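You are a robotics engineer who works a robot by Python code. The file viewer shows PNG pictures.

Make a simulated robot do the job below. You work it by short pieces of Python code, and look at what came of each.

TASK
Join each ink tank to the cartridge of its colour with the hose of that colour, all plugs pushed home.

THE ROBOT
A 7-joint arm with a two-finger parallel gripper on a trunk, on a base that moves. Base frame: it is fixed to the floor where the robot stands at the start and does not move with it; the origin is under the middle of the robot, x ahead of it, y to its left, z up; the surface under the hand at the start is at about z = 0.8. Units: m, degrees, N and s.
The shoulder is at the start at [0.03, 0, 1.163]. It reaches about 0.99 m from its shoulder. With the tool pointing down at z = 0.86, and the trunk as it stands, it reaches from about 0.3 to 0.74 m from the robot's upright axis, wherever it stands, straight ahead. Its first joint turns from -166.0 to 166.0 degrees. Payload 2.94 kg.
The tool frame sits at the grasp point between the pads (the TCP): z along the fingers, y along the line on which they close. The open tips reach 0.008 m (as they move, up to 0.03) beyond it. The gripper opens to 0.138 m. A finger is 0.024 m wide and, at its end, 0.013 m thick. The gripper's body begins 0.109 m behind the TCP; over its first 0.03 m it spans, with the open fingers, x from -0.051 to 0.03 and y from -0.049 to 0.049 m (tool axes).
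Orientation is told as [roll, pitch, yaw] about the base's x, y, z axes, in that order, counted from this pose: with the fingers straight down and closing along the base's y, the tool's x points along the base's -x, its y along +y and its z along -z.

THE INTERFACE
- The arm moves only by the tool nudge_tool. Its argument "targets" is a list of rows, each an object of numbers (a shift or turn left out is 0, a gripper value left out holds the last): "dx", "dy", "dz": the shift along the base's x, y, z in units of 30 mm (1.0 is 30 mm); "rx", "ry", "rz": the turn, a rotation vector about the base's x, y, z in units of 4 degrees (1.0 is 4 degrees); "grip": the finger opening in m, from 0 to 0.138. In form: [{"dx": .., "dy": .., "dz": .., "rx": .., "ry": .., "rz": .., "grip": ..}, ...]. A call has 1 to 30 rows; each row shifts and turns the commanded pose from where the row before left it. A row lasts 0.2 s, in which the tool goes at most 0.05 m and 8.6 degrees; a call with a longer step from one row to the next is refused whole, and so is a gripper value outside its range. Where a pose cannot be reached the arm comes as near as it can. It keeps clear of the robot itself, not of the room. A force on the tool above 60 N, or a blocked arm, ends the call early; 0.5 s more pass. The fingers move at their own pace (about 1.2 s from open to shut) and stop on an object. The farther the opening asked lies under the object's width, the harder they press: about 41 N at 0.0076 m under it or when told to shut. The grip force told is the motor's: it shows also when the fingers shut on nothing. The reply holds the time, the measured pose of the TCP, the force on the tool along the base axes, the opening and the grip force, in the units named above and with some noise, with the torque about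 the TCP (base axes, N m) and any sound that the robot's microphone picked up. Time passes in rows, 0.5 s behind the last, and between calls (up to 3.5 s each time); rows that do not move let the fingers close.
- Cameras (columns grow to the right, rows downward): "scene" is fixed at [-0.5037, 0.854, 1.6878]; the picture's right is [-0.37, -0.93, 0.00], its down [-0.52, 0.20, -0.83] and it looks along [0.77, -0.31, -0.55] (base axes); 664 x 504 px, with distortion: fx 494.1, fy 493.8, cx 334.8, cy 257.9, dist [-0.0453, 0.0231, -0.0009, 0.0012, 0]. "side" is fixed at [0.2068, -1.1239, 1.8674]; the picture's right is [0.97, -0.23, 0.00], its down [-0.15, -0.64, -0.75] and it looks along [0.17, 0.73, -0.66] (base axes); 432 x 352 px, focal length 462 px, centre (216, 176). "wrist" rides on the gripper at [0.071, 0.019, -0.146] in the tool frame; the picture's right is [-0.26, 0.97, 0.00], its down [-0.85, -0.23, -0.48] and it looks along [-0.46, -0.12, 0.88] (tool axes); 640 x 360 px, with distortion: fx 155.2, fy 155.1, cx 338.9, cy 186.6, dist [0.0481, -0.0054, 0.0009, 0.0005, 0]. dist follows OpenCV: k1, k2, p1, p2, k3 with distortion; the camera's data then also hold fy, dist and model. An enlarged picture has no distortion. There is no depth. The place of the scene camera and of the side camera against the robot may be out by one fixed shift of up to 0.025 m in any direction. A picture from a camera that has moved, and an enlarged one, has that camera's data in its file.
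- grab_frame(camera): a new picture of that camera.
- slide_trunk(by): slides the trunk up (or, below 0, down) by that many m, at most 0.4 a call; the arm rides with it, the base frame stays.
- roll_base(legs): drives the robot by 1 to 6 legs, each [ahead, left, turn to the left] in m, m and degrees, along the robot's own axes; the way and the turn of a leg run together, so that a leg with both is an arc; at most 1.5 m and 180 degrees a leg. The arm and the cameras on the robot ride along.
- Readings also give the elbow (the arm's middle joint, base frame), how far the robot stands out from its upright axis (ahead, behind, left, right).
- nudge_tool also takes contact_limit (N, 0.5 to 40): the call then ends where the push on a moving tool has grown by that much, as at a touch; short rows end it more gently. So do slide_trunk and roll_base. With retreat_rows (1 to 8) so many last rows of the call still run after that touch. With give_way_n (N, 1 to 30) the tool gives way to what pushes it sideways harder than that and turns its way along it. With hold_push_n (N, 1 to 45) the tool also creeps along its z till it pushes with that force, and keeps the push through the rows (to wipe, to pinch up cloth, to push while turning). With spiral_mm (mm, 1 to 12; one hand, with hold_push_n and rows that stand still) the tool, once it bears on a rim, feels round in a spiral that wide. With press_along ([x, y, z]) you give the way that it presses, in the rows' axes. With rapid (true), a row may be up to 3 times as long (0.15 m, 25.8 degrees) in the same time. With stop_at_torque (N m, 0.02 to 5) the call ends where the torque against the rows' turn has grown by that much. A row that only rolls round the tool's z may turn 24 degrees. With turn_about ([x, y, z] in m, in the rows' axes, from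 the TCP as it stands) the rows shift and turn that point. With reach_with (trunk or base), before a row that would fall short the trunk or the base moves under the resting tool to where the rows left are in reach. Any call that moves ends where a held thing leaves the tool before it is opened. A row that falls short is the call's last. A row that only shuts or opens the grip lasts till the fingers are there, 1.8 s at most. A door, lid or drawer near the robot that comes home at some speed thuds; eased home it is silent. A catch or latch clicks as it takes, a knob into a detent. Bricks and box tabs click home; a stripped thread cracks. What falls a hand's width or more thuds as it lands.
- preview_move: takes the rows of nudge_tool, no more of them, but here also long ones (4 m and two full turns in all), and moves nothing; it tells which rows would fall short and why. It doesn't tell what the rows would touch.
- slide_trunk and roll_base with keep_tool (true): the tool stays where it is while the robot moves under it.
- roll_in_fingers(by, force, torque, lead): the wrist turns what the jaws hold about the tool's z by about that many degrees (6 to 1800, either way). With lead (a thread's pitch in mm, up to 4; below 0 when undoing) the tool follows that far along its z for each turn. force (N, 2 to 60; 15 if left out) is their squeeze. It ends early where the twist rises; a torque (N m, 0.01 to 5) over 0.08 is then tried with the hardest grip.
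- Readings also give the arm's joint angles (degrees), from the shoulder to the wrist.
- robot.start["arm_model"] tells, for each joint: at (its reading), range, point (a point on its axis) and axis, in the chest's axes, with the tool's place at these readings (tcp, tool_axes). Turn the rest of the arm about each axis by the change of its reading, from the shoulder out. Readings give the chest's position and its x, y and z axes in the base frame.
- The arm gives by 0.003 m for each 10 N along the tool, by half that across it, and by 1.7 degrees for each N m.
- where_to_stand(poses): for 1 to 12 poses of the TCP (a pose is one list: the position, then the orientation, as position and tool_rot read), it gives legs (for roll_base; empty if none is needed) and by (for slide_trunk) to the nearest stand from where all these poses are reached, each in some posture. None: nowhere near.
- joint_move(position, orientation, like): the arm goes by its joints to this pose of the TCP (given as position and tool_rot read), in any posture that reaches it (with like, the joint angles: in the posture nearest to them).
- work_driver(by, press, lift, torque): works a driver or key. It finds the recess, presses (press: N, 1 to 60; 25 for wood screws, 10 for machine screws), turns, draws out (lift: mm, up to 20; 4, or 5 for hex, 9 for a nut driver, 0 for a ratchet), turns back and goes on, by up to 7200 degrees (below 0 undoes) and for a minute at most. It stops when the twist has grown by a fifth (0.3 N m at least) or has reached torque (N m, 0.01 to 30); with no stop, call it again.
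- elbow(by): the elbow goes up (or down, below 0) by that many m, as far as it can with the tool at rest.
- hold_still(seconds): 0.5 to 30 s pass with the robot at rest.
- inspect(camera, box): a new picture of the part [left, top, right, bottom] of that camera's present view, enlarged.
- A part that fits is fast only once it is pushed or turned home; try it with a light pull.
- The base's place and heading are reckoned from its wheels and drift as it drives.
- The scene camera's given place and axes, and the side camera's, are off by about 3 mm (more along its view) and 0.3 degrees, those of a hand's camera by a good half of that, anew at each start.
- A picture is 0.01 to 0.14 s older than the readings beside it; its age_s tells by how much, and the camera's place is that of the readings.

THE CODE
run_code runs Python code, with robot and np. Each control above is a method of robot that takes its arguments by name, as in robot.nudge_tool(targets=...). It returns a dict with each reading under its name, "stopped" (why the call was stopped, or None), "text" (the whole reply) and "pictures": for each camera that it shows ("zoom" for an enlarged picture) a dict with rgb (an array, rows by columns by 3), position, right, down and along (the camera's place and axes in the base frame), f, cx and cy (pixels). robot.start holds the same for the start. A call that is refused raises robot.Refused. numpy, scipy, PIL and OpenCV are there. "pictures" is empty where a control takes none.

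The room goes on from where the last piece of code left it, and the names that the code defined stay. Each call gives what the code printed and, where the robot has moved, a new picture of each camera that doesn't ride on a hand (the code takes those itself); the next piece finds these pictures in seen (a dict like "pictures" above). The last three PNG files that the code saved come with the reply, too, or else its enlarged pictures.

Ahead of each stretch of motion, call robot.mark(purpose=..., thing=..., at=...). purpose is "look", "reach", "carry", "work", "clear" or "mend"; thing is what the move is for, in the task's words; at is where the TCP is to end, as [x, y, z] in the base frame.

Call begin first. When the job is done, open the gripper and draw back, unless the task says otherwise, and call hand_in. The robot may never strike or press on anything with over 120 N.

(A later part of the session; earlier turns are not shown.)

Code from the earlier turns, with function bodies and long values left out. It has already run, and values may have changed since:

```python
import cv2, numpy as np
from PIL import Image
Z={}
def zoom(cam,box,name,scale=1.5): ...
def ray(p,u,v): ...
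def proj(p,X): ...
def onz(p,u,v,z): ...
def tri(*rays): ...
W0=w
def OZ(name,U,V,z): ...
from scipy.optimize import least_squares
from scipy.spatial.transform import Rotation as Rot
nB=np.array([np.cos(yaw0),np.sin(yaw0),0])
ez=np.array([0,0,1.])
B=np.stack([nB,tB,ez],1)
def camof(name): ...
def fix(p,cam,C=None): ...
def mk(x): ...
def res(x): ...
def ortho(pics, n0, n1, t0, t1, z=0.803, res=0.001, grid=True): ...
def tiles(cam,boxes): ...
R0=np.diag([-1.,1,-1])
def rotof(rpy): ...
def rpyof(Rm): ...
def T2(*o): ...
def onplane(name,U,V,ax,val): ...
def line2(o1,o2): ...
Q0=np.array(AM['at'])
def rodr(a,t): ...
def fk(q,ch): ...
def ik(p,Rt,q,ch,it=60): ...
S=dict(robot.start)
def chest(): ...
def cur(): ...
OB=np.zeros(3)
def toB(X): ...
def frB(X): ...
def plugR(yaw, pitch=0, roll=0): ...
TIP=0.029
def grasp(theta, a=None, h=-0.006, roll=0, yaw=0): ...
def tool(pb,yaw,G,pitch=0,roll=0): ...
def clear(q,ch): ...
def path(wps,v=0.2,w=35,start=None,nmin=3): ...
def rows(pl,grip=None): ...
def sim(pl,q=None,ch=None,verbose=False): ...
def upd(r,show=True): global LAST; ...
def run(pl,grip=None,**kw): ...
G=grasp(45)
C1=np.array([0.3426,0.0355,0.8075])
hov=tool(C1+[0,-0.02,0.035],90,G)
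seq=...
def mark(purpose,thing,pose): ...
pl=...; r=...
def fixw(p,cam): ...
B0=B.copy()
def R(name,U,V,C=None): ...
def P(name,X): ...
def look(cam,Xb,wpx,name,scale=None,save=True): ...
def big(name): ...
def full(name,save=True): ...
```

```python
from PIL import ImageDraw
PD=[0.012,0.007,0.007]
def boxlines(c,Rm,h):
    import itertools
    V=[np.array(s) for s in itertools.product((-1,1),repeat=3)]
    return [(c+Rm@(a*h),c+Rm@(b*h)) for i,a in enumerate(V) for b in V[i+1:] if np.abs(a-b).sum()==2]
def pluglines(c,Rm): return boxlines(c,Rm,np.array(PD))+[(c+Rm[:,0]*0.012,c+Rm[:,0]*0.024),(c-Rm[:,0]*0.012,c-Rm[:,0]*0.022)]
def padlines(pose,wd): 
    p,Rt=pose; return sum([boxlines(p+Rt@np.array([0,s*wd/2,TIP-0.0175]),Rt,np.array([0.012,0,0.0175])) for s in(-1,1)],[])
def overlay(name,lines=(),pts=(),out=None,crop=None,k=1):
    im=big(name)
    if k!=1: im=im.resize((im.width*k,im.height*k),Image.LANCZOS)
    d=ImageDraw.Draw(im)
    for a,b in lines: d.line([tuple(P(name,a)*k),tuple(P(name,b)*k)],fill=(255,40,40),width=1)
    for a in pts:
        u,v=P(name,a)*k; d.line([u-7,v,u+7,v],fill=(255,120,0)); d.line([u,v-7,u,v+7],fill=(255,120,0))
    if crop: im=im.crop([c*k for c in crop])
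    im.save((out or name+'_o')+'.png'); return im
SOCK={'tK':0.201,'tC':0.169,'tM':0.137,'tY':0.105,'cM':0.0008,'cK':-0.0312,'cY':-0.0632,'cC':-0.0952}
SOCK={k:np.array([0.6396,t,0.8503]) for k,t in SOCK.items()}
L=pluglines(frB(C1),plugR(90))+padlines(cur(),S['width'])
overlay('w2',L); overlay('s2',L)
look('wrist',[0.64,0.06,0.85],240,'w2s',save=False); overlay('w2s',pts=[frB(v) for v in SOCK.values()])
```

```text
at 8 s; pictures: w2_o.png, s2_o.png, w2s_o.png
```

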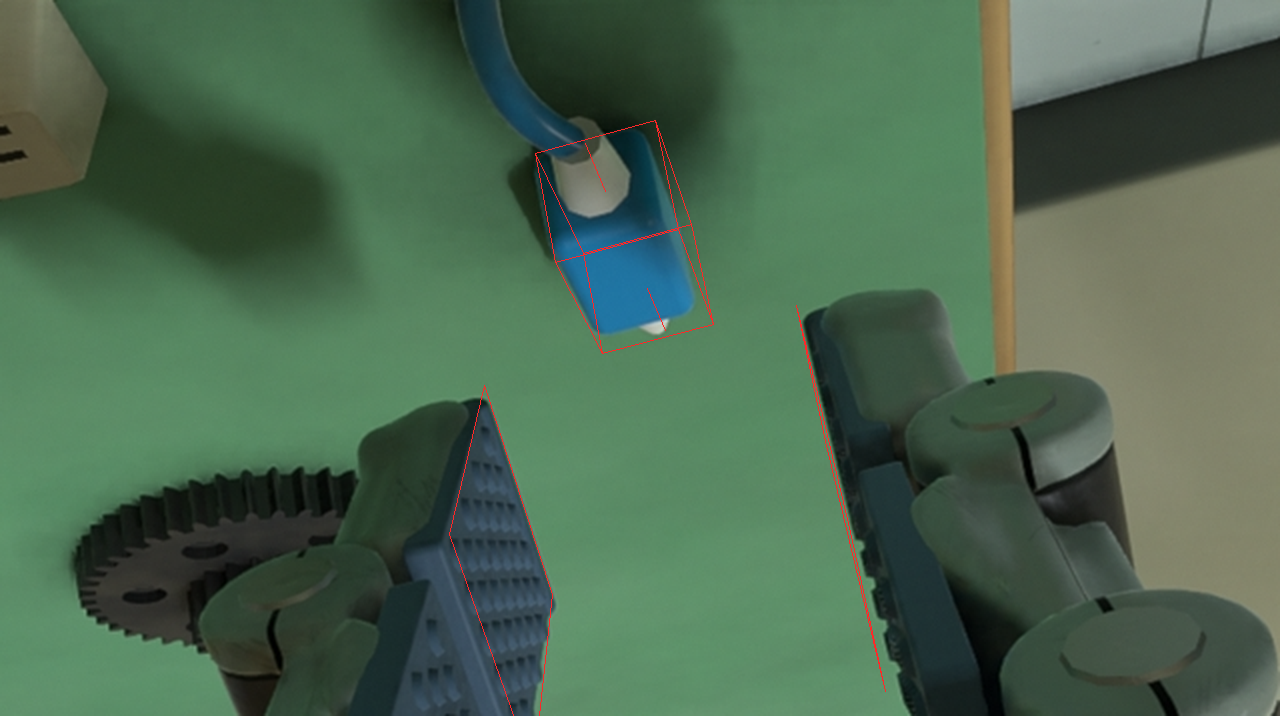

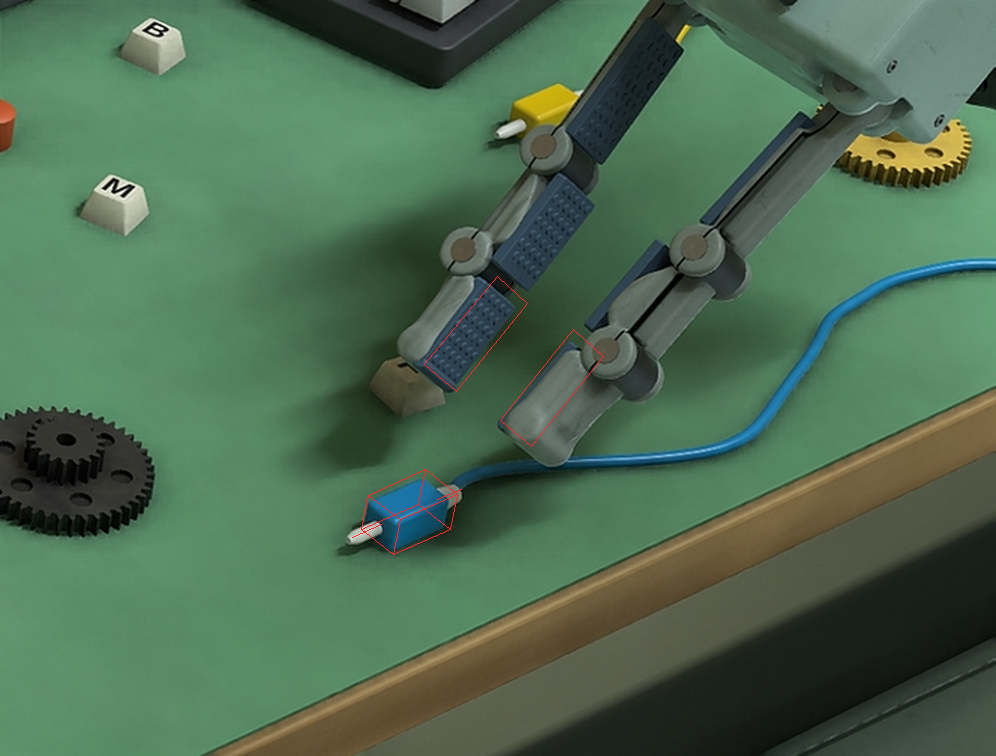

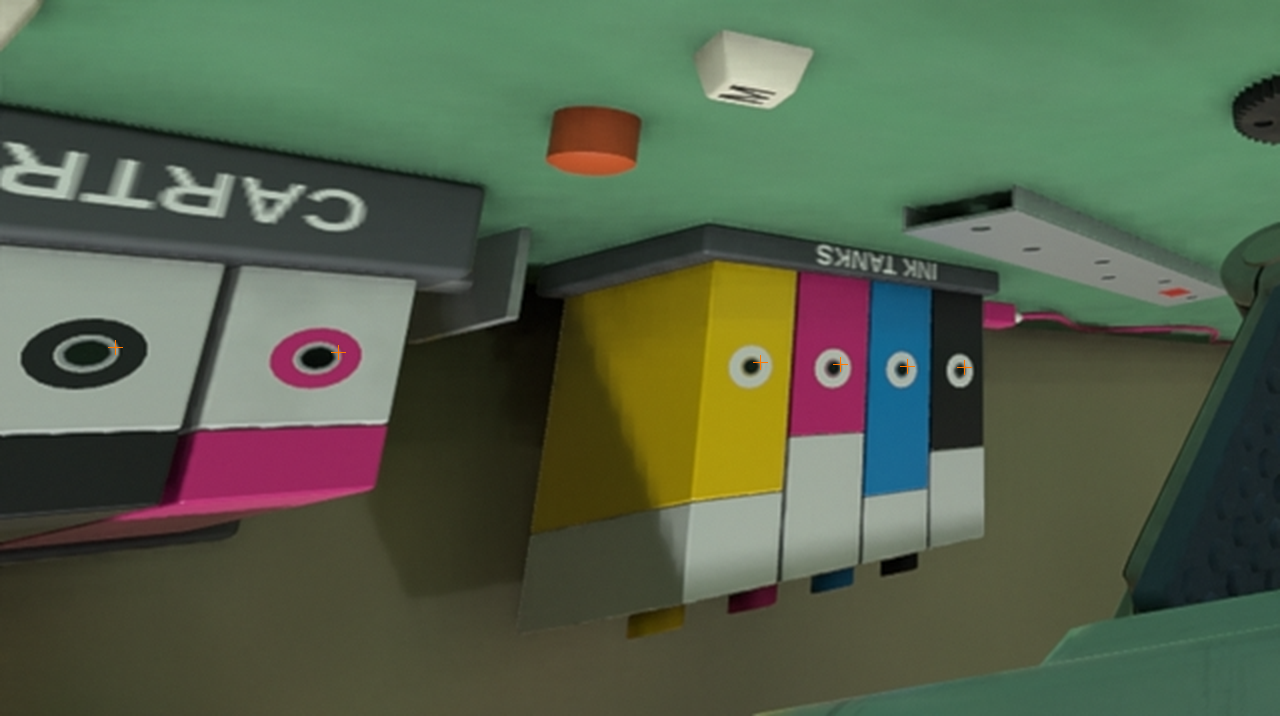

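```python
from scipy import ndimage as ndi
def projN(p,X):
    D=X-p['position']; c=D@p['along']; return np.stack([p['cx']+p['f']*(D@p['right'])/c,p['cy']+p.get('fy',p['f'])*(D@p['down'])/c],-1)
def findsock(name,k,rng=0.012,rad=0.0075):
    p=fixw(Z[name],camof(name)); res=0.0001; g=np.arange(-0.022,0.02201,res); T,H=np.meshgrid(g,g)
    X=(SOCK[k]+np.stack([0*T,T,H],-1))@B.T+OB; uv=projN(p,X).astype(np.float32)-0.5
    im=cv2.GaussianBlur(cv2.remap(p['rgb'],uv[...,0],uv[...,1],cv2.INTER_CUBIC).astype(np.float32),(0,0),2)
    gx=cv2.Sobel(im,-1,1,0);gy=cv2.Sobel(im,-1,0,1); zc=((gx+1j*gy)**2).sum(-1); m=np.sqrt(np.abs(zc))+1e-6; zc=zc/m**2*np.sqrt(m)
    gg=np.arange(-90,91)*res; a,b=np.meshgrid(gg,gg); kz=np.exp(-((np.hypot(a,b)-rad)/0.0002)**2/2)*np.exp(2j*np.arctan2(b,a)); kz/=np.abs(kz).sum()
    sc=cv2.filter2D(zc.real.astype(np.float32),-1,kz.real.astype(np.float32))+cv2.filter2D(zc.imag.astype(np.float32),-1,kz.imag.astype(np.float32))
    sc[np.hypot(T,H)>rng]=-1; i=np.unravel_index(sc.argmax(),sc.shape)
    d=X[i]-p['position']; return (p['position'],d/np.linalg.norm(d)),np.array([T[i],H[i]]),float(sc[i])
for rad in (0.007,0.0073,0.0075,0.0078,0.008): print(rad,[round(findsock('w2s',k,rad=rad)[2],1) for k in('tY','cM','cK')],[round(findsock('s_sock',k,rad=rad)[2],1) for k in('tY','cM','cK')])
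def cmask(rgb,col):
    h,s,v=cv2.split(cv2.cvtColor(cv2.GaussianBlur(rgb,(0,0),0.6),cv2.COLOR_RGB2HSV))
    if col=='C': return (h>91)&(h<110)&(s>150)&(v>40)
    if col=='Y': return (h>18)&(h<35)&(s>150)&(v>50)
    if col=='M': return (h>150)&(s>120)&(v>35)
    if col=='K': return (s<75)&(v<62)
ANG=np.radians(np.arange(0,360,10)); DIRS=np.stack([np.cos(ANG),np.sin(ANG)],1)
def hull(name,col,c):
    p=fixw(Z[name],camof(name)); m=cmask(p['rgb'],col).astype(np.uint8); sc=p['f']/((c-p['position'])@p['along'])
    k=max(3,int(sc*0.0012))|1; m=cv2.morphologyEx(m,cv2.MORPH_OPEN,cv2.getStructuringElement(cv2.MORPH_ELLIPSE,(k,k)))
    lab,n=ndi.label(m); u,v=proj(p,c); yy,xx=np.indices(m.shape); near=np.hypot(xx-u,yy-v)<sc*0.011
    i=1+np.argmax([((lab==j)&near).sum() for j in range(1,n+1)]); y,x=np.nonzero(lab==i)
    return p,(np.stack([x+.5,y+.5],1)@DIRS.T).max(0)+0.3,sc
import itertools
SG=np.array(list(itertools.product((-1,1),repeat=3)))
ii=np.arange(80)+.5; SPH=np.stack([np.sqrt(1-(1-ii/40)**2)*np.cos(ii*2.39996),np.sqrt(1-(1-ii/40)**2)*np.sin(ii*2.39996),1-ii/40],1)
def support(p,c,Rm,h,r):
    X=((SG*(np.array(h)-r))@Rm.T+c)[:,None]+r*SPH[None]; return (projN(p,X.reshape(-1,3))@DIRS.T).max(0)
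Y2=np.array([0.4905,-0.611,0.807]); look('scene',Y2,110,'s_y2',save=False)
sets=[('C',frB(C1),90,['s2','w_c1']),('Y',frB(Y2),-90,['d_y2','s_y2']),('C',frB(C1),90,['w2'])]
HH=[[hull(n,col,c) for n in ns] for col,c,y,ns in sets]
def rs_(x):
    out=[]
    for i,(col,c,y,ns) in enumerate(sets):
        d=x[4+4*i:8+4*i]
        for p,s,sc in HH[i]: out.append((support(p,c+B@d[:3]*1e-3,plugR(y+d[3]),x[:3]*1e-3,x[3]*1e-3)-s)/sc*1e3)
        out.append(d[:3]*0.03)
    return np.hstack(out)
so=least_squares(rs_,np.r_[12,7,7,1.5,np.zeros(12)],loss='soft_l1',f_scale=0.15,diff_step=None); print(so.x[:4],so.x[4:].reshape(3,4),np.abs(so.fun).mean())
for nm in('w1s','w2s','s_sock','d_sock'):
    print(nm,[(k,(findsock(nm,k)[1]*1e3).round(1).tolist(),round(findsock(nm,k)[2],1)) for k in SOCK])
```

```text
0.007 [6.5, 9.0, 10.7] [7.2, 7.9, 9.0]
0.0073 [7.6, 10.7, 14.1] [8.6, 9.6, 11.4]
0.0075 [7.9, 10.0, 13.0] [8.9, 9.6, 11.3]
0.0078 [7.9, 7.2, 8.0] [8.1, 7.6, 8.7]
0.008 [7.5, 5.8, 6.4] [7.1, 6.7, 7.1]
[11.8184  6.4721  6.4604  2.1007] [[ 0.1671  0.919  -0.8822  0.0288]
 [ 0.5962  0.4848 -0.3987  1.3225]
 [ 0.9063  0.1874 -1.0296 -0.6443]] 0.24853600884305915
w1s [('tK', [-2.3, 2.3], 12.3), ('tC', [-2.1, 2.3], 9.9), ('tM', [-2.0, 2.4], 10.1), ('tY', [7.2, -9.6], 2.6), ('cM', [-4.7, -6.4], 0.5), ('cK', [11.0, -0.2], 0.4), ('cY', [9.3, -6.8], 0.6), ('cC', [-11.1, -4.5], 1.5)]
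w2s [('tK', [-2.9, 1.4], 10.2), ('tC', [-3.1, 1.4], 8.7), ('tM', [-3.1, 1.4], 9.4), ('tY', [-3.3, 1.4], 7.9), ('cM', [-3.2, 1.4], 10.0), ('cK', [-3.2, 1.4], 13.0), ('cY', [11.4, 0.5], 1.9), ('cC', [-1.5, -11.9], 0.0)]
s_sock [('tK', [-0.3, -0.4], 14.3), ('tC', [-0.3, -0.3], 11.4), ('tM', [-0.3, -0.3], 11.6), ('tY', [-0.4, -0.3], 8.9), ('cM', [-0.2, -0.2], 9.6), ('cK', [-0.2, -0.2], 11.3), ('cY', [-0.2, -0.2], 6.4), ('cC', [-0.2, -0.1], 9.3)]
d_sock [('tK', [0.3, -0.4], 8.6), ('tC', [0.3, -0.3], 7.1), ('tM', [-0.0, -0.2], 7.0), ('tY', [-0.2, -0.1], 5.5), ('cM', [-0.4, 0.2], 6.0), ('cK', [-0.5, 0.2], 7.4), ('cY', [-0.6, 0.3], 3.9), ('cC', [-0.8, 0.4], 6.2)]
at 8 s; pictures: 047_zoom.png
```

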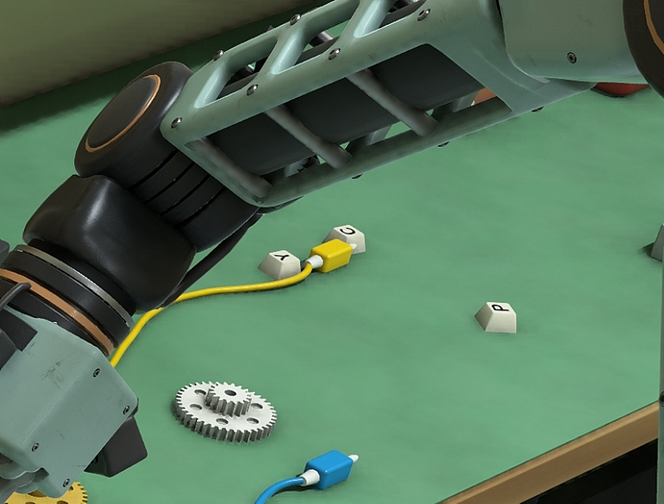

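```python
PD=[0.012,0.0065,0.0065]
G=grasp(45,h=-0.0048)
C1=np.array([0.3434,0.035,0.8065])
g=tool(C1,90,G)
pl=path([g],v=0.06); run(pl); print('aim',toB(g[0]))
look('wrist',C1,106,'w3',save=False); look('scene',C1+[0,-0.01,0.02],110,'s3',save=False)
L=pluglines(frB(C1),plugR(90))+padlines(cur(),S['width'])
overlay('w3',L,crop=[400,150,1000,600],k=2); overlay('s3',[],crop=[300,230,700,550],k=2)
```

```text
t 9.6 stopped None TCP(b) [0.3443 0.0152 0.8306] rpy [-0.1, -44.8, 99.4] F(b) [ 0.1  1.1 -0.8] w 0.0318 gf 0.0 q [36.7, 30.3, 17.6, 108.5, 36.6, 65.2, -132.7]
   > joints allow a turn about the tool's z of: [320.0, -120.0]
aim [0.3434 0.015  0.8307]
at 10 s; pictures: scene, side, w3_o.png, s3_o.png
```

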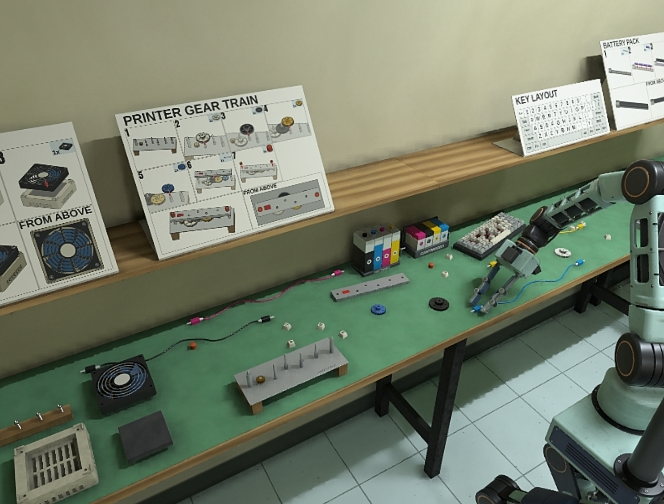

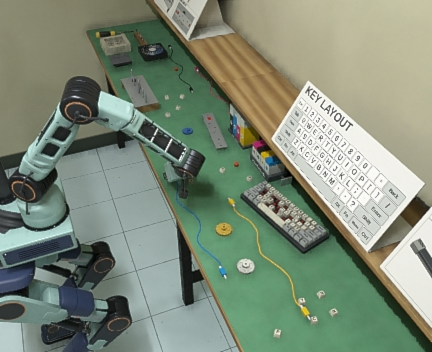

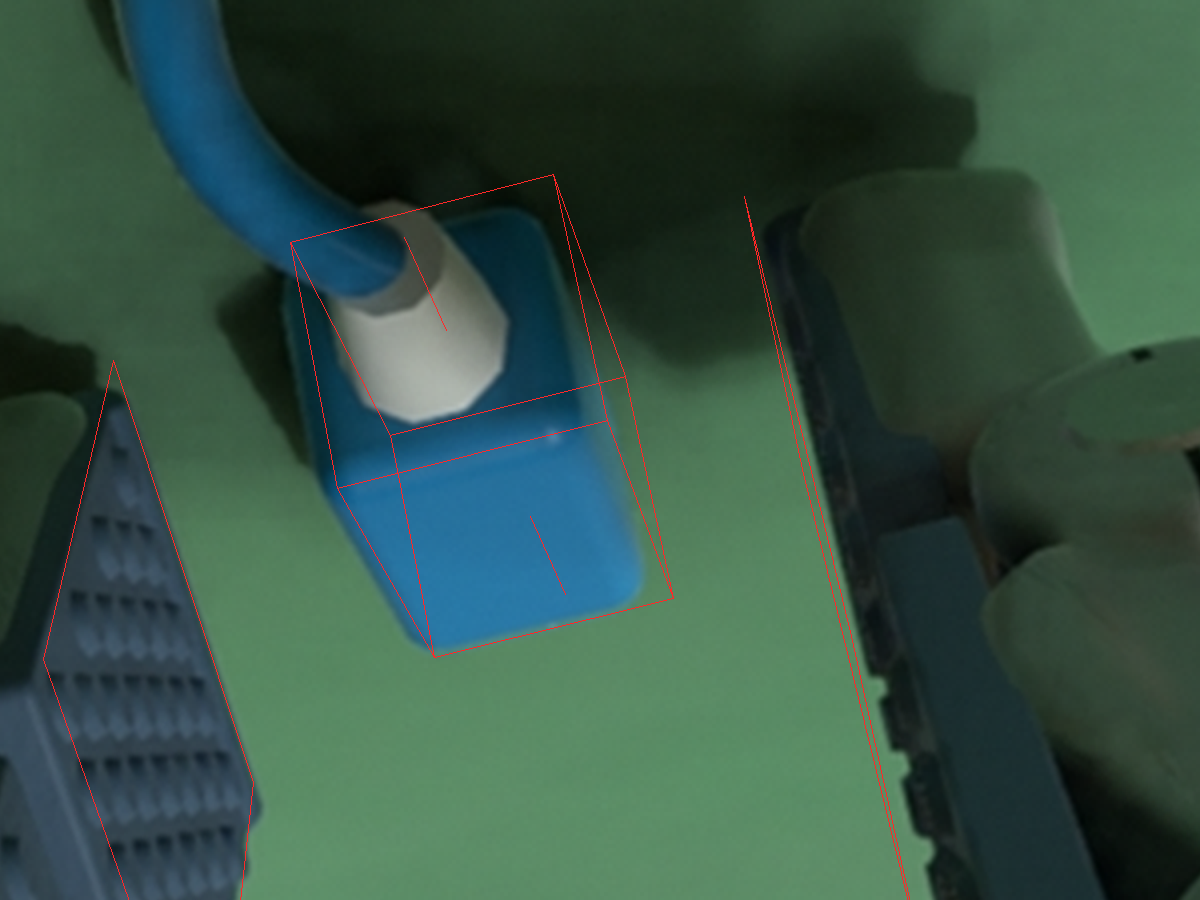

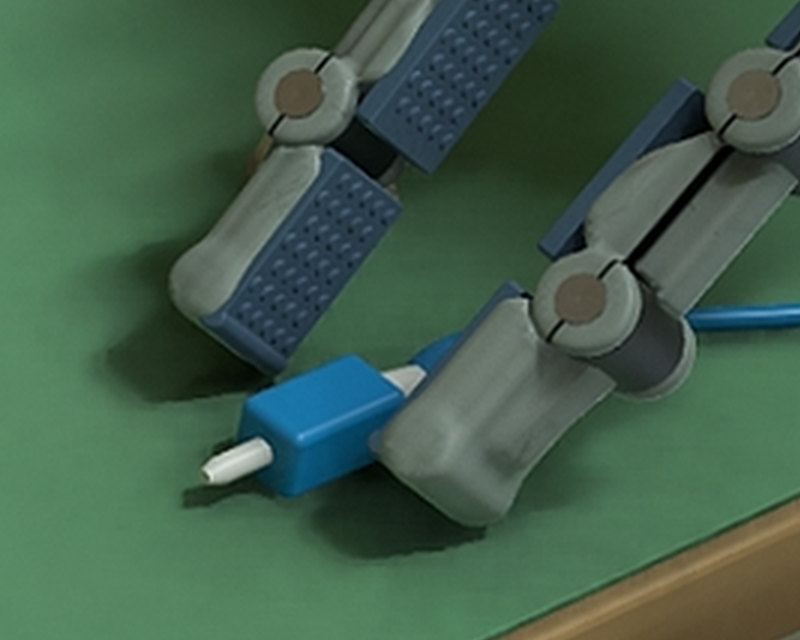

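```python
upd(robot.nudge_tool(targets=[{'grip':0.0}]))
look('wrist',C1,106,'w3',save=False); look('scene',C1+[0,-0.01,0.02],110,'s3',save=False)
L=pluglines(frB(C1),plugR(90))+padlines(cur(),S['width'])
overlay('w3',L,crop=[400,150,1000,600],k=2); overlay('s3',[],crop=[300,230,700,550],k=2)
```

```text
t 10.3 stopped None TCP(b) [0.3442 0.0154 0.8306] rpy [-0.1, -44.8, 99.4] F(b) [-0.2 -0.8  0. ] w 0.0134 gf 41.1 q [36.7, 30.3, 17.6, 108.6, 36.6, 65.2, -132.7]
   > mean force: [0.06, 0.0, -0.11]
   > joints allow a turn about the tool's z of: [320.0, -120.0]
at 10 s; pictures: scene, side, w3_o.png, s3_o.png
```

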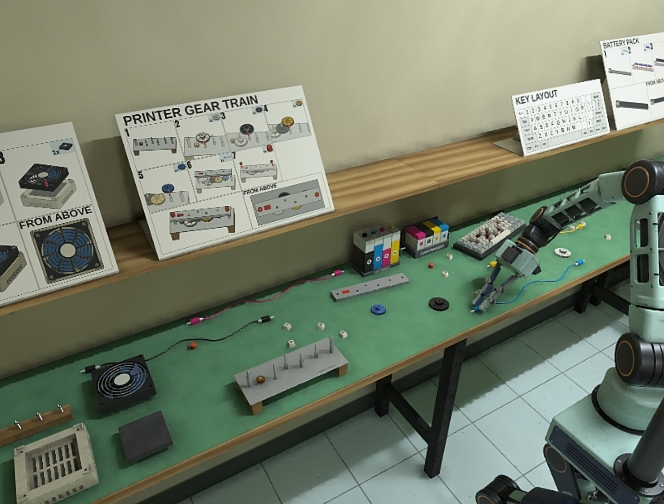

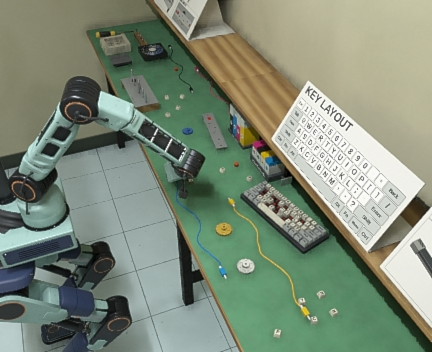

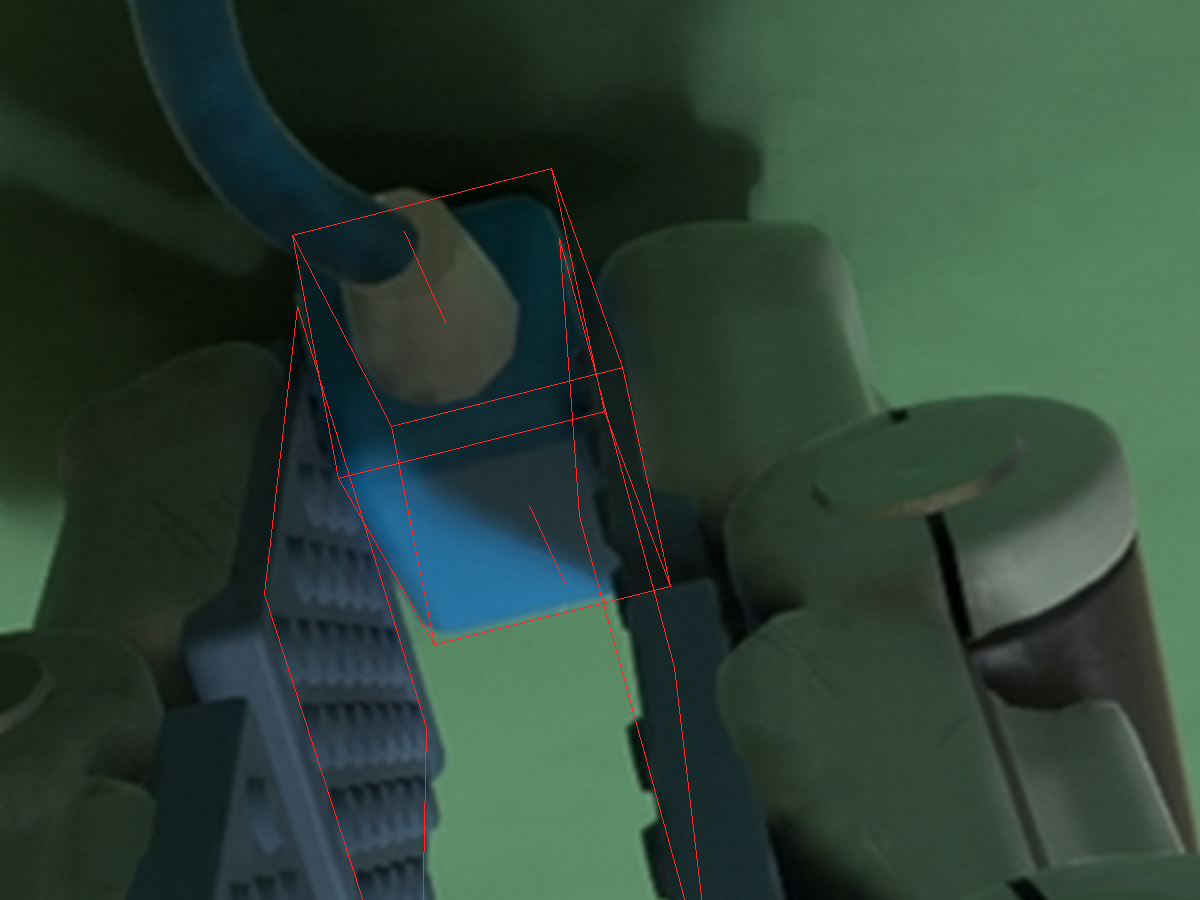

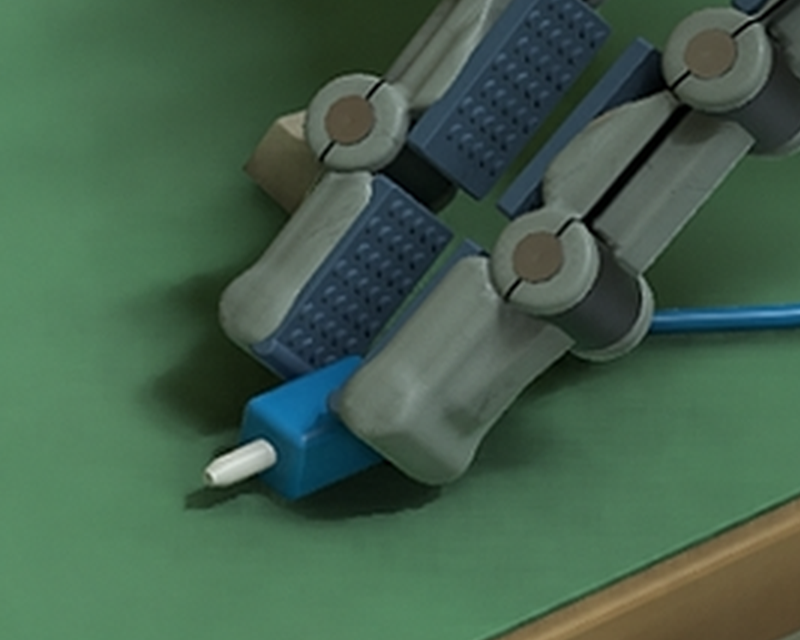

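```python
def home(k): return SOCK[k]-[0.012,0,0]
mark('carry','blue hose plug to blue ink tank',tool(home('tC'),0,G))
wp=[tool([0.35,0.035,0.90],88,G),tool([0.41,0.085,0.99],60,G),tool([0.53,0.15,0.95],15,G),tool([0.585,0.166,0.875],0,G)]
pl=path(wp,v=0.16,w=32); q=sim(pl)
print(robot.preview_move(targets=rows(pl))['text'])
run(pl)
look('scene',[0.46,-0.05,0.83],200,'s4'); look('side',[0.46,-0.1,0.83],170,'d4'); look('wrist',[0.62,0.168,0.86],106,'w4')
```

```text
rows 20 err 0.0 q [-37.  27. -22. 101. -24.  12.  43.] limit gap [127.  88. 123.  34. 115.  39.  39.] {'shelf': (0.057, 'conn', 17), 'table': (0.024, 'knuckle', 0)}
every row is in reach
t 15.5 stopped None TCP(b) [0.5656 0.1663 0.8963] rpy [0.2, -45.3, 9.1] F(b) [ 0.3 -0.1 -0.3] w 0.0134 gf 40.4 q [-38.4, 27.5, -24.1, 101.2, -19.7, 10.9, 38.9]
   > joints allow a turn about the tool's z of: [210.0, -250.0]
at 15 s; pictures: scene, side, s4.png, d4.png, w4.png
```

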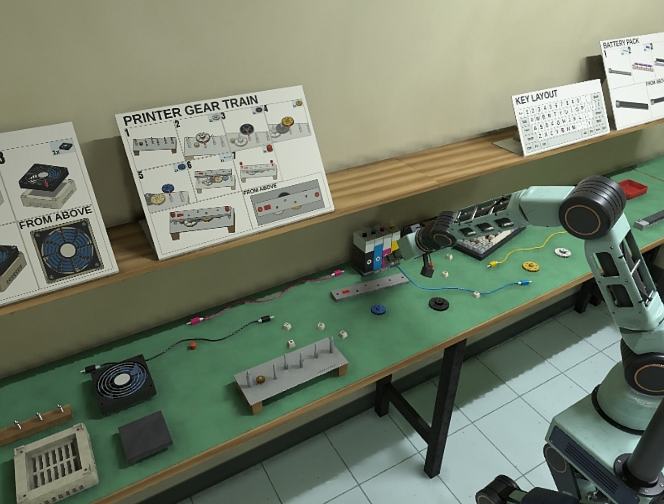

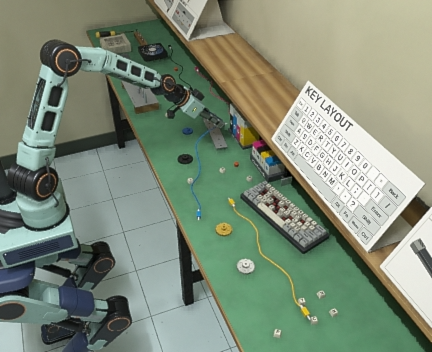

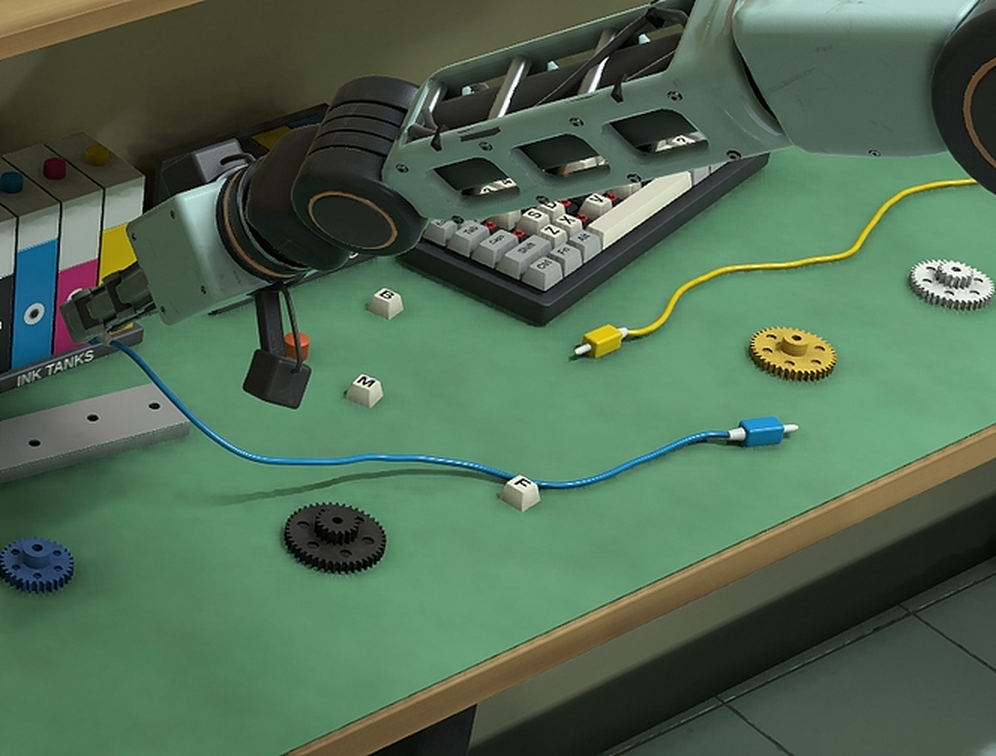

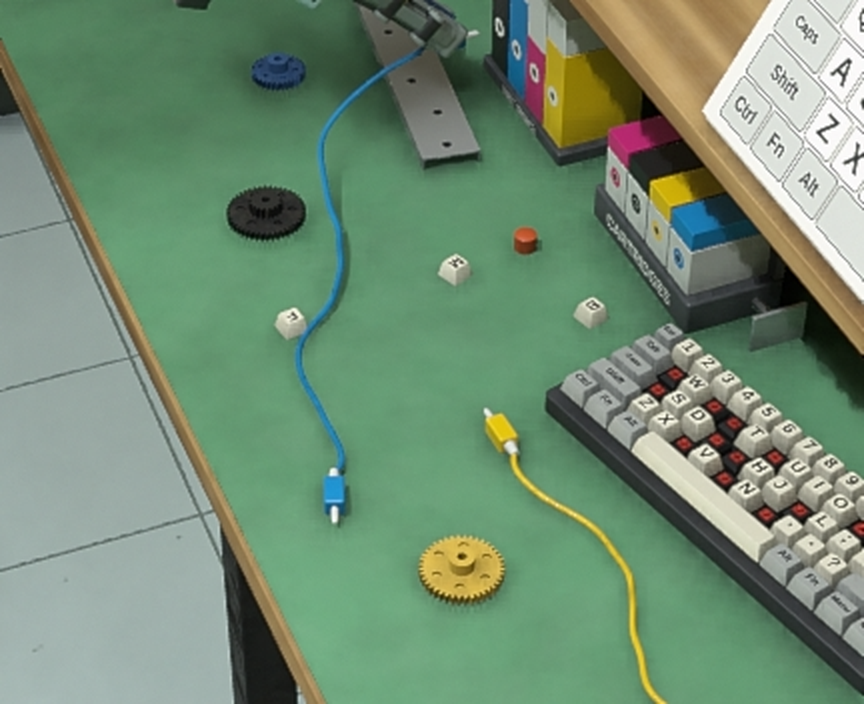

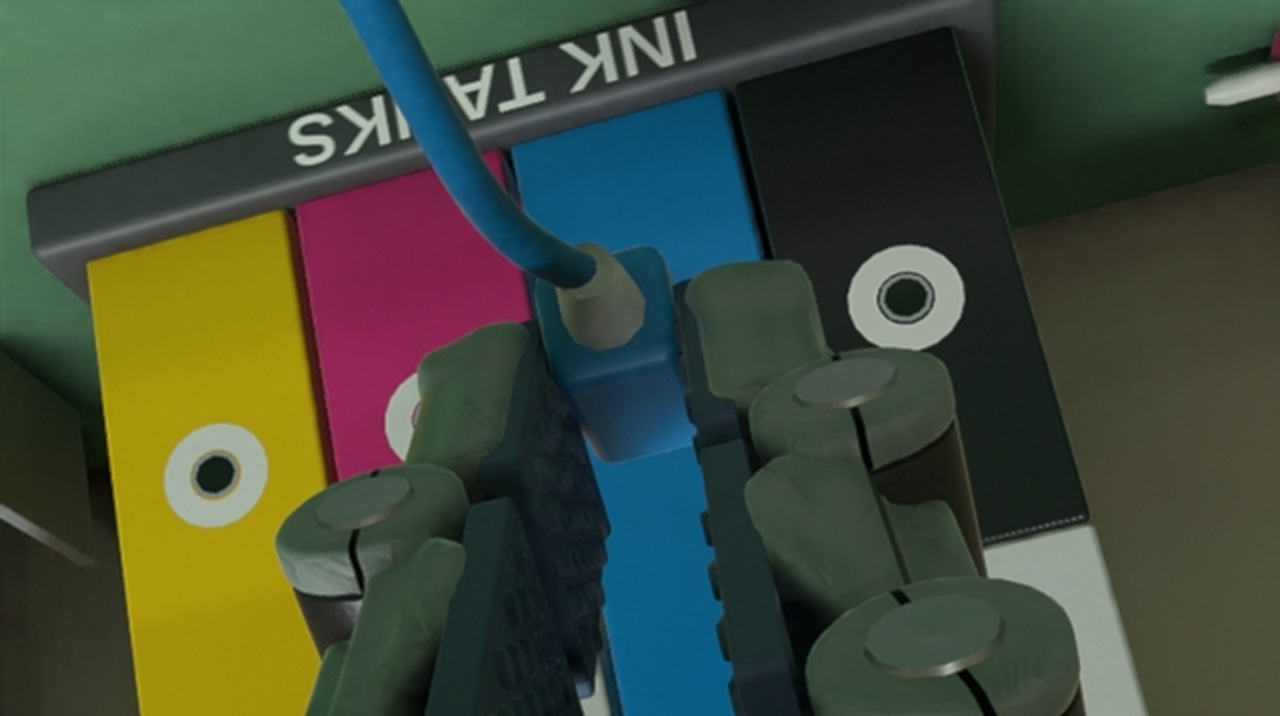

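```python
def pluglines2(name,c,Rm):
    p=fixw(Z[name],camof(name)); r=0.002
    X=(((SG*(np.array(PD)-r))@Rm.T+c)[:,None]+r*SPH[None]).reshape(-1,3)
    idx=cv2.convexHull(projN(p,X).astype(np.float32),returnPoints=False)[:,0]; H=X[idx]
    L=[(H[i],H[i-1]) for i in range(len(H))]
    for a,rad in((-0.012,0.0044),(-0.022,0.003),(0.0245,0.0014)):
        C=[c+Rm@np.array([a,rad*np.cos(t),rad*np.sin(t)]) for t in np.linspace(0,2*np.pi,17)]; L+=list(zip(C[:-1],C[1:]))
    return L
def held(G,pose=None):
    p,Rt=pose or cur(); Rp=Rt@G[1].T; return p-Rp@G[0],Rp
def sockfit(items,prior=(0.002,0.01,0.01)):
    A=[np.diag(1/np.array(prior))];b=[np.zeros(3)]
    for nm,k,sg in items:
        (o,d),off,sc=findsock(nm,k,rad=0.0074); print(nm,k,(off*1e3).round(1),round(sc,1))
        M=np.eye(3)-np.outer(d,d); A.append(M@B/sg); b.append(M@(o-frB(SOCK[k]))/sg)
    A=np.vstack(A);b=np.hstack(b);x=np.linalg.lstsq(A,b,rcond=None)[0]; print('offset mm',(x*1e3).round(2),'res',(A@x-b).round(1)); return x
x=sockfit([('w4','tK',1e-4),('w4','tY',1e-4)],(0.01,0.01,0.01))
c,Rp=held(G); print(toB(c))
overlay('w4',pluglines2('w4',c,Rp),crop=[470,200,800,500],k=3)
look('side',[0.61,0.168,0.865],72,'d4b',save=False); overlay('d4b',pluglines2('d4b',c,Rp),[frB(SOCK['tC'])],crop=[200,150,700,550],k=2)
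```

```text
w4 tK [-0.2  1.1] 14.3
w4 tY [0.5 1.2] 10.7
offset mm [ 1.64 -0.09  0.43] res [ 0.2 -0.   0.   0.2  0.   0.4 -0.2 -0.  -0.4]
[0.5858 0.1664 0.8722]
at 15 s; pictures: w4_o.png, d4b_o.png
```

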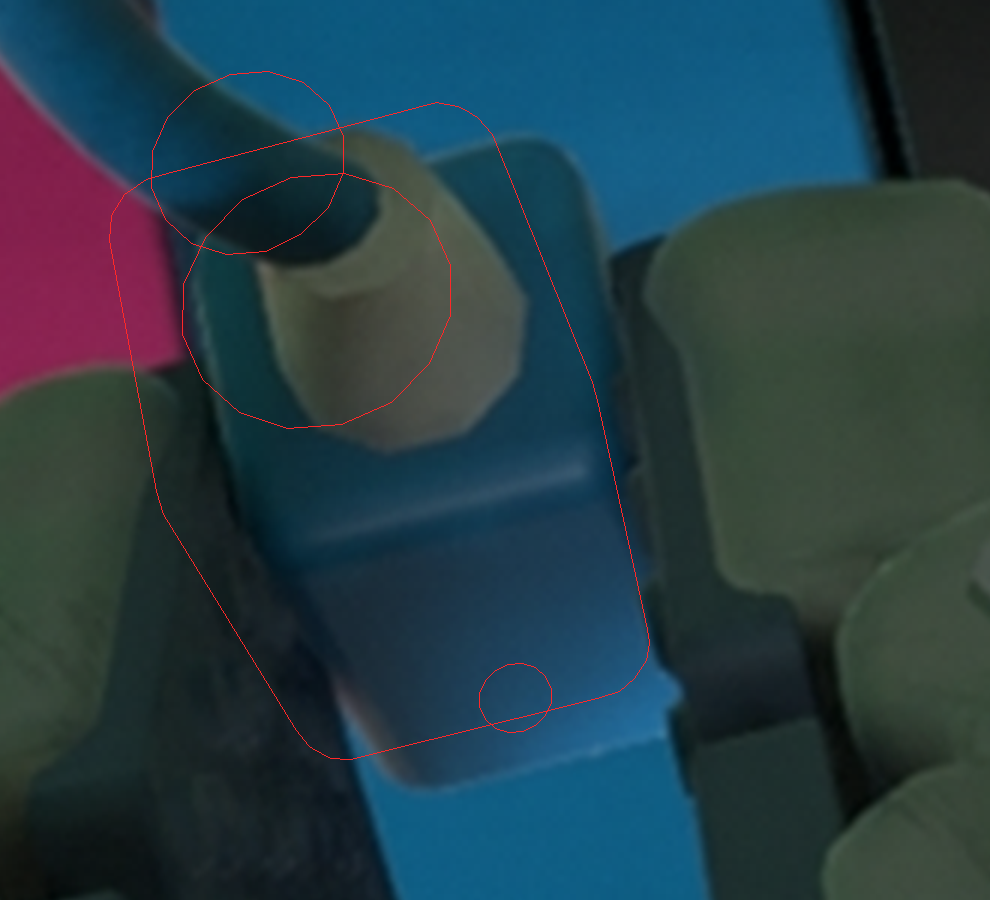

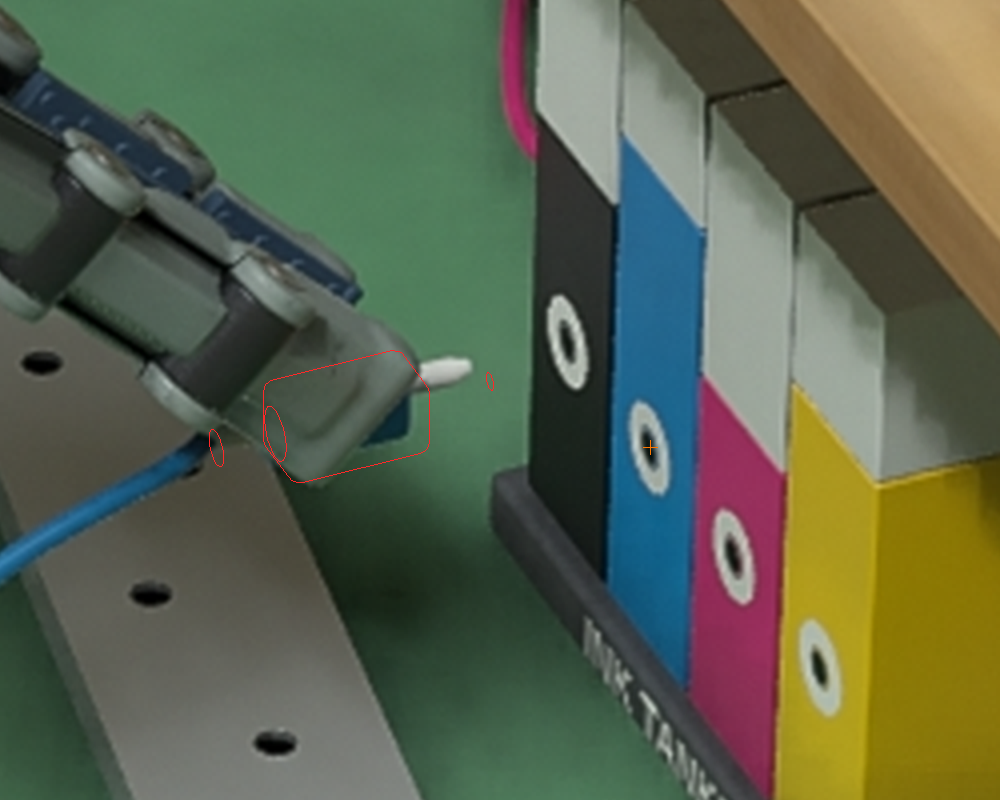

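```python
for nm in ('w1','w2','w2f','w2s','w3','w4'):
    p=Z[nm]; t,Rt=p['tcp']; print(nm,Rt.T@(p['position']-t),Rt.T@p['along'],Rt.T@p['right'])
print(R0.T@(W0['position']-np.array(robot.start['position'])),R0.T@W0['along'],R0.T@W0['right'])
for i in range(5):
    r=robot.grab_frame(camera='wrist'); p=r['pictures']['wrist']; t,Rt=cur(); print(Rt.T@(p['position']-t),Rt.T@p['along'],Rt.T@p['right'],list(r.keys()))
```

```text
w1 [ 0.07    0.02   -0.1459] [-0.4594 -0.1256  0.8793] [-0.2618  0.9652  0.001 ]
w2 [ 0.0702  0.0173 -0.1461] [-0.4595 -0.1245  0.8794] [-0.2595  0.9658  0.0011]
w2f [ 0.0702  0.0173 -0.1461] [-0.4595 -0.1245  0.8794] [-0.2595  0.9658  0.0011]
w2s [ 0.0702  0.0173 -0.1461] [-0.4595 -0.1245  0.8794] [-0.2595  0.9658  0.0011]
w3 [ 0.0702  0.0175 -0.1464] [-0.4592 -0.1252  0.8795] [-0.2625  0.9649  0.0004]
w4 [ 0.0681  0.0194 -0.1456] [-0.4596 -0.1245  0.8794] [-0.2623  0.965  -0.0004]
[ 0.0704  0.0215 -0.1465] [-0.4612 -0.1251  0.8784] [-0.2612  0.9653  0.0003]
[ 0.0681  0.0194 -0.1456] [-0.4596 -0.1245  0.8794] [-0.2623  0.965  -0.0004] ['stopped', 'text', 'taken', 'pictures']
[ 0.0681  0.0194 -0.1456] [-0.4596 -0.1245  0.8794] [-0.2623  0.965  -0.0004] ['stopped', 'text', 'taken', 'pictures']
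[ 0.0681  0.0194 -0.1456] [-0.4596 -0.1245  0.8794] [-0.2623  0.965  -0.0004] ['stopped', 'text', 'taken', 'pictures']
[ 0.0681  0.0194 -0.1456] [-0.4596 -0.1245  0.8794] [-0.2623  0.965  -0.0004] ['stopped', 'text', 'taken', 'pictures']
[ 0.0681  0.0194 -0.1456] [-0.4596 -0.1245  0.8794] [-0.2623  0.965  -0.0004] ['stopped', 'text', 'taken', 'pictures']
at 15 s; pictures: none, as the robot has not moved
```

```python
MP=np.array([0.0700,0.0171,-0.1464]); al=np.array([-0.4595,-0.1248,0.8794]); al/=np.linalg.norm(al); ri=np.array([-0.2618,0.9651,0.0002]); ri-=al*(ri@al); ri/=np.linalg.norm(ri)
MR=np.stack([ri,np.cross(al,ri),al],1)
def fixw(p,cam):
    if cam=='wrist':
        t,Rt=p.get('tcp') or cur(); p=dict(p); p['position']=t+Rt@MP; p['right'],p['down'],p['along']=(Rt@MR).T
        return fix(p,cam)
    q=fix(p,cam); M=B@B0.T; q['position']=M@q['position']+OB
    for k in('right','down','along'): q[k]=M@q[k]
    return q
x=sockfit([('w4','tK',1e-4),('w4','tY',1e-4)],(0.01,0.01,0.01)); OB=OB+B@x
c,Rp=held(G); print(toB(c))
overlay('w4',pluglines2('w4',c,Rp),crop=[470,200,800,500],k=3)
overlay('d4b',pluglines2('d4b',c,Rp),[frB(SOCK['tC'])],crop=[200,150,700,550],k=2)
```

```text
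w4 tK [-2.5 -0.7] 13.9
w4 tY [-2.5 -0.4] 10.5
offset mm [-0.04 -2.51 -0.53] res [-0.  -0.3 -0.1  0.5  0.1  1.3 -0.5 -0.1 -1.3]
[0.5858 0.1689 0.8727]
at 15 s; pictures: w4_o.png, d4b_o.png
```

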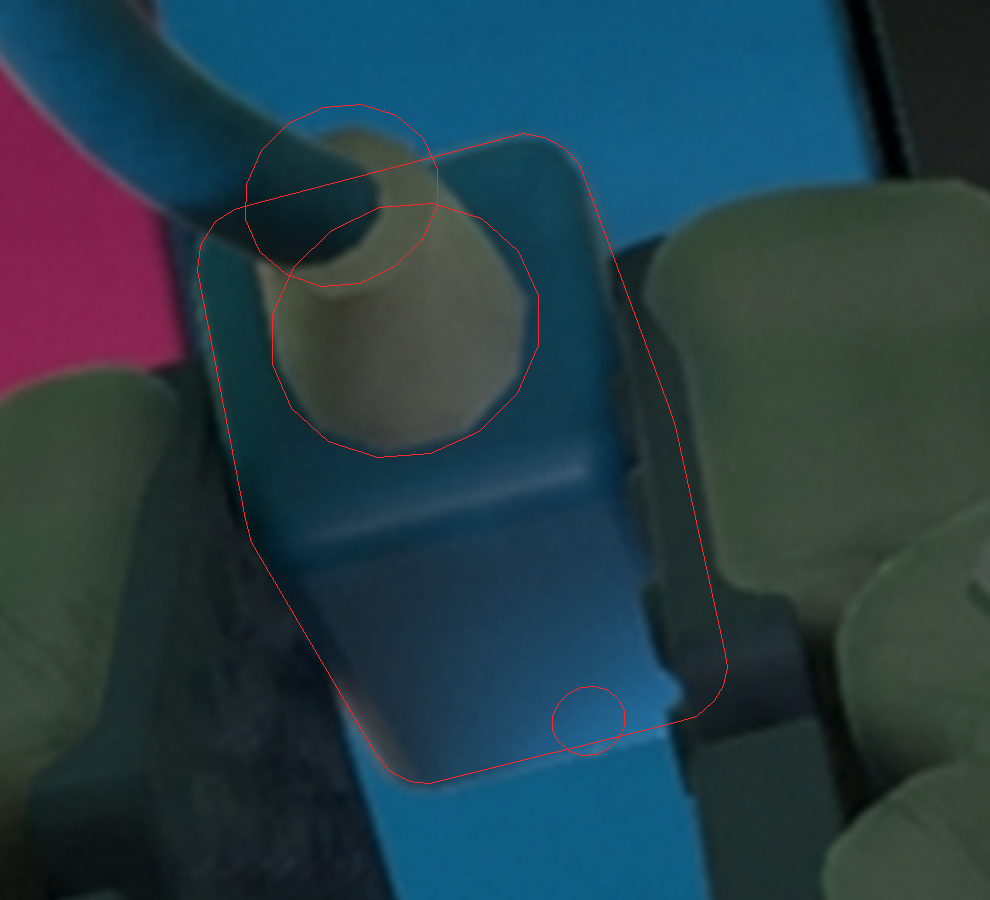

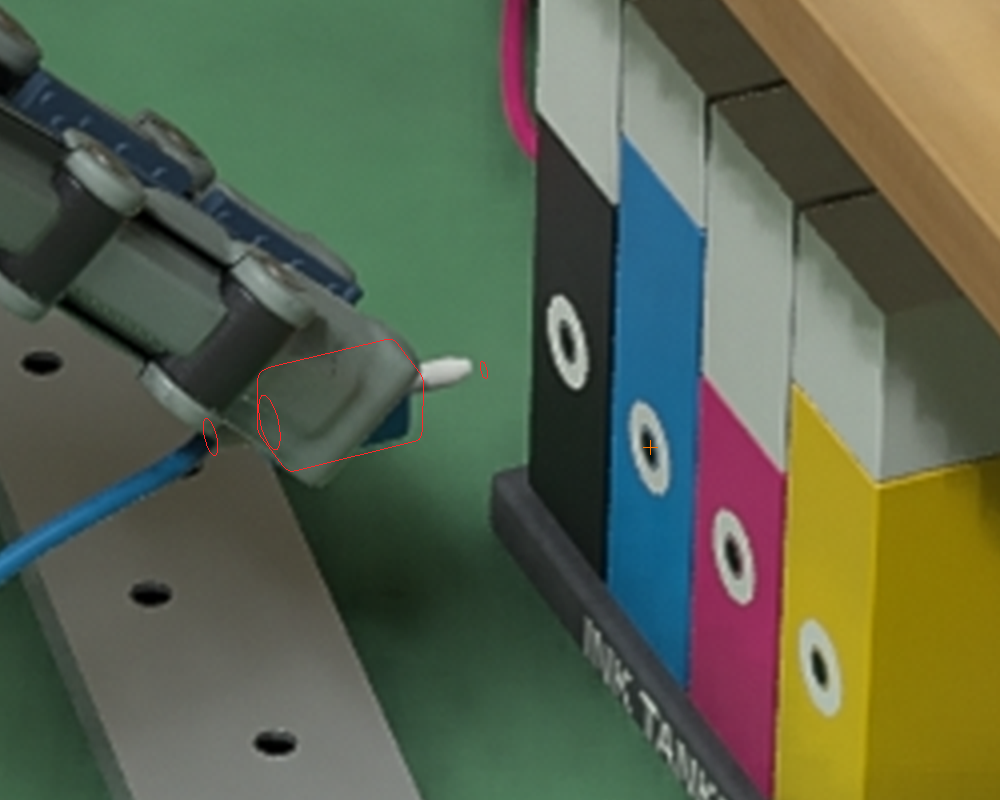

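```python
def shiftG(G,d,pitch=0,yaw=0):
    # the plug really lies at d (plug frame) and turned, against the model
    E=Rot.from_euler('ZY',[yaw,pitch],degrees=True).as_matrix(); return E.T@(G[0]-np.array(d)),E.T@G[1]
G=shiftG(G,[-0.001,0,0.0005]); OB=OB+B@np.array([0.001,0,-0.0004])
def check(k,others,cams=('side',)):
    global OB
    look('wrist',SOCK[k]+[0,0.5*(np.mean([SOCK[o][1] for o in others])-SOCK[k][1]),0],150,'wa',save=False)
    x=sockfit([('wa',o,1e-4) for o in others],(0.0005,0.01,0.01)); OB=OB+B@x
    show(k,cams)
def show(k,cams=('side',),new=True):
    c,Rp=held(G); print('tip - socket (mm)',((toB(c+Rp[:,0]*0.0245)-SOCK[k])*1e3).round(2),'axis',B.T@Rp[:,0])
    ims=[]
    for cam in ('wrist',)+tuple(cams):
        nm={'wrist':'wb','side':'db','scene':'sb'}[cam]
        if new: look(cam,toB(c),{'wrist':106,'side':72,'scene':110}[cam],nm,scale=2,save=False)
        u,v=P(nm,c+Rp[:,0]*(0 if cam=='wrist' else 0.012)); hw=165 if cam=='wrist' else 110
        ims.append(np.array(overlay(nm,pluglines2(nm,c,Rp),[frB(s) for s in SOCK.values()],out='/tmp/x',crop=[int(u)-hw,int(v)-hw,int(u)+hw,int(v)+hw],k=2 if cam=='wrist' else 3)))
    Image.fromarray(np.hstack(ims)).save('chk.png')
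pre=tool(home('tC')-[0.0165,0,0],0,G)
run(path([tool(home('tC')-[0.027,0,-0.003],0,G),pre],v=0.05))
check('tC',['tK','tY'],('side','scene'))
```

```text
t 17.1 stopped None TCP(b) [0.5926 0.1667 0.8764] rpy [-0.4, -45.0, 9.5] F(b) [ 0.9  0.4 -0.6] w 0.0134 gf 41.0 q [-34.2, 32.8, -21.1, 96.1, -18.6, 10.7, 37.5]
   > joints allow a turn about the tool's z of: [210.0, -250.0]
wa tK [-1.2  2.3] 8.4
wa tY [-1.7  2.5] 10.1
offset mm [-0.77 -1.33  2.71] res [-1.5 -0.1  0.3  0.5 -0.6  0.9 -0.2  0.6 -0.9]
tip - socket (mm) [-2.73 -1.03 -0.26] axis [1.     0.0012 0.    ]
at 17 s; pictures: scene, side, x.png, chk.png
```

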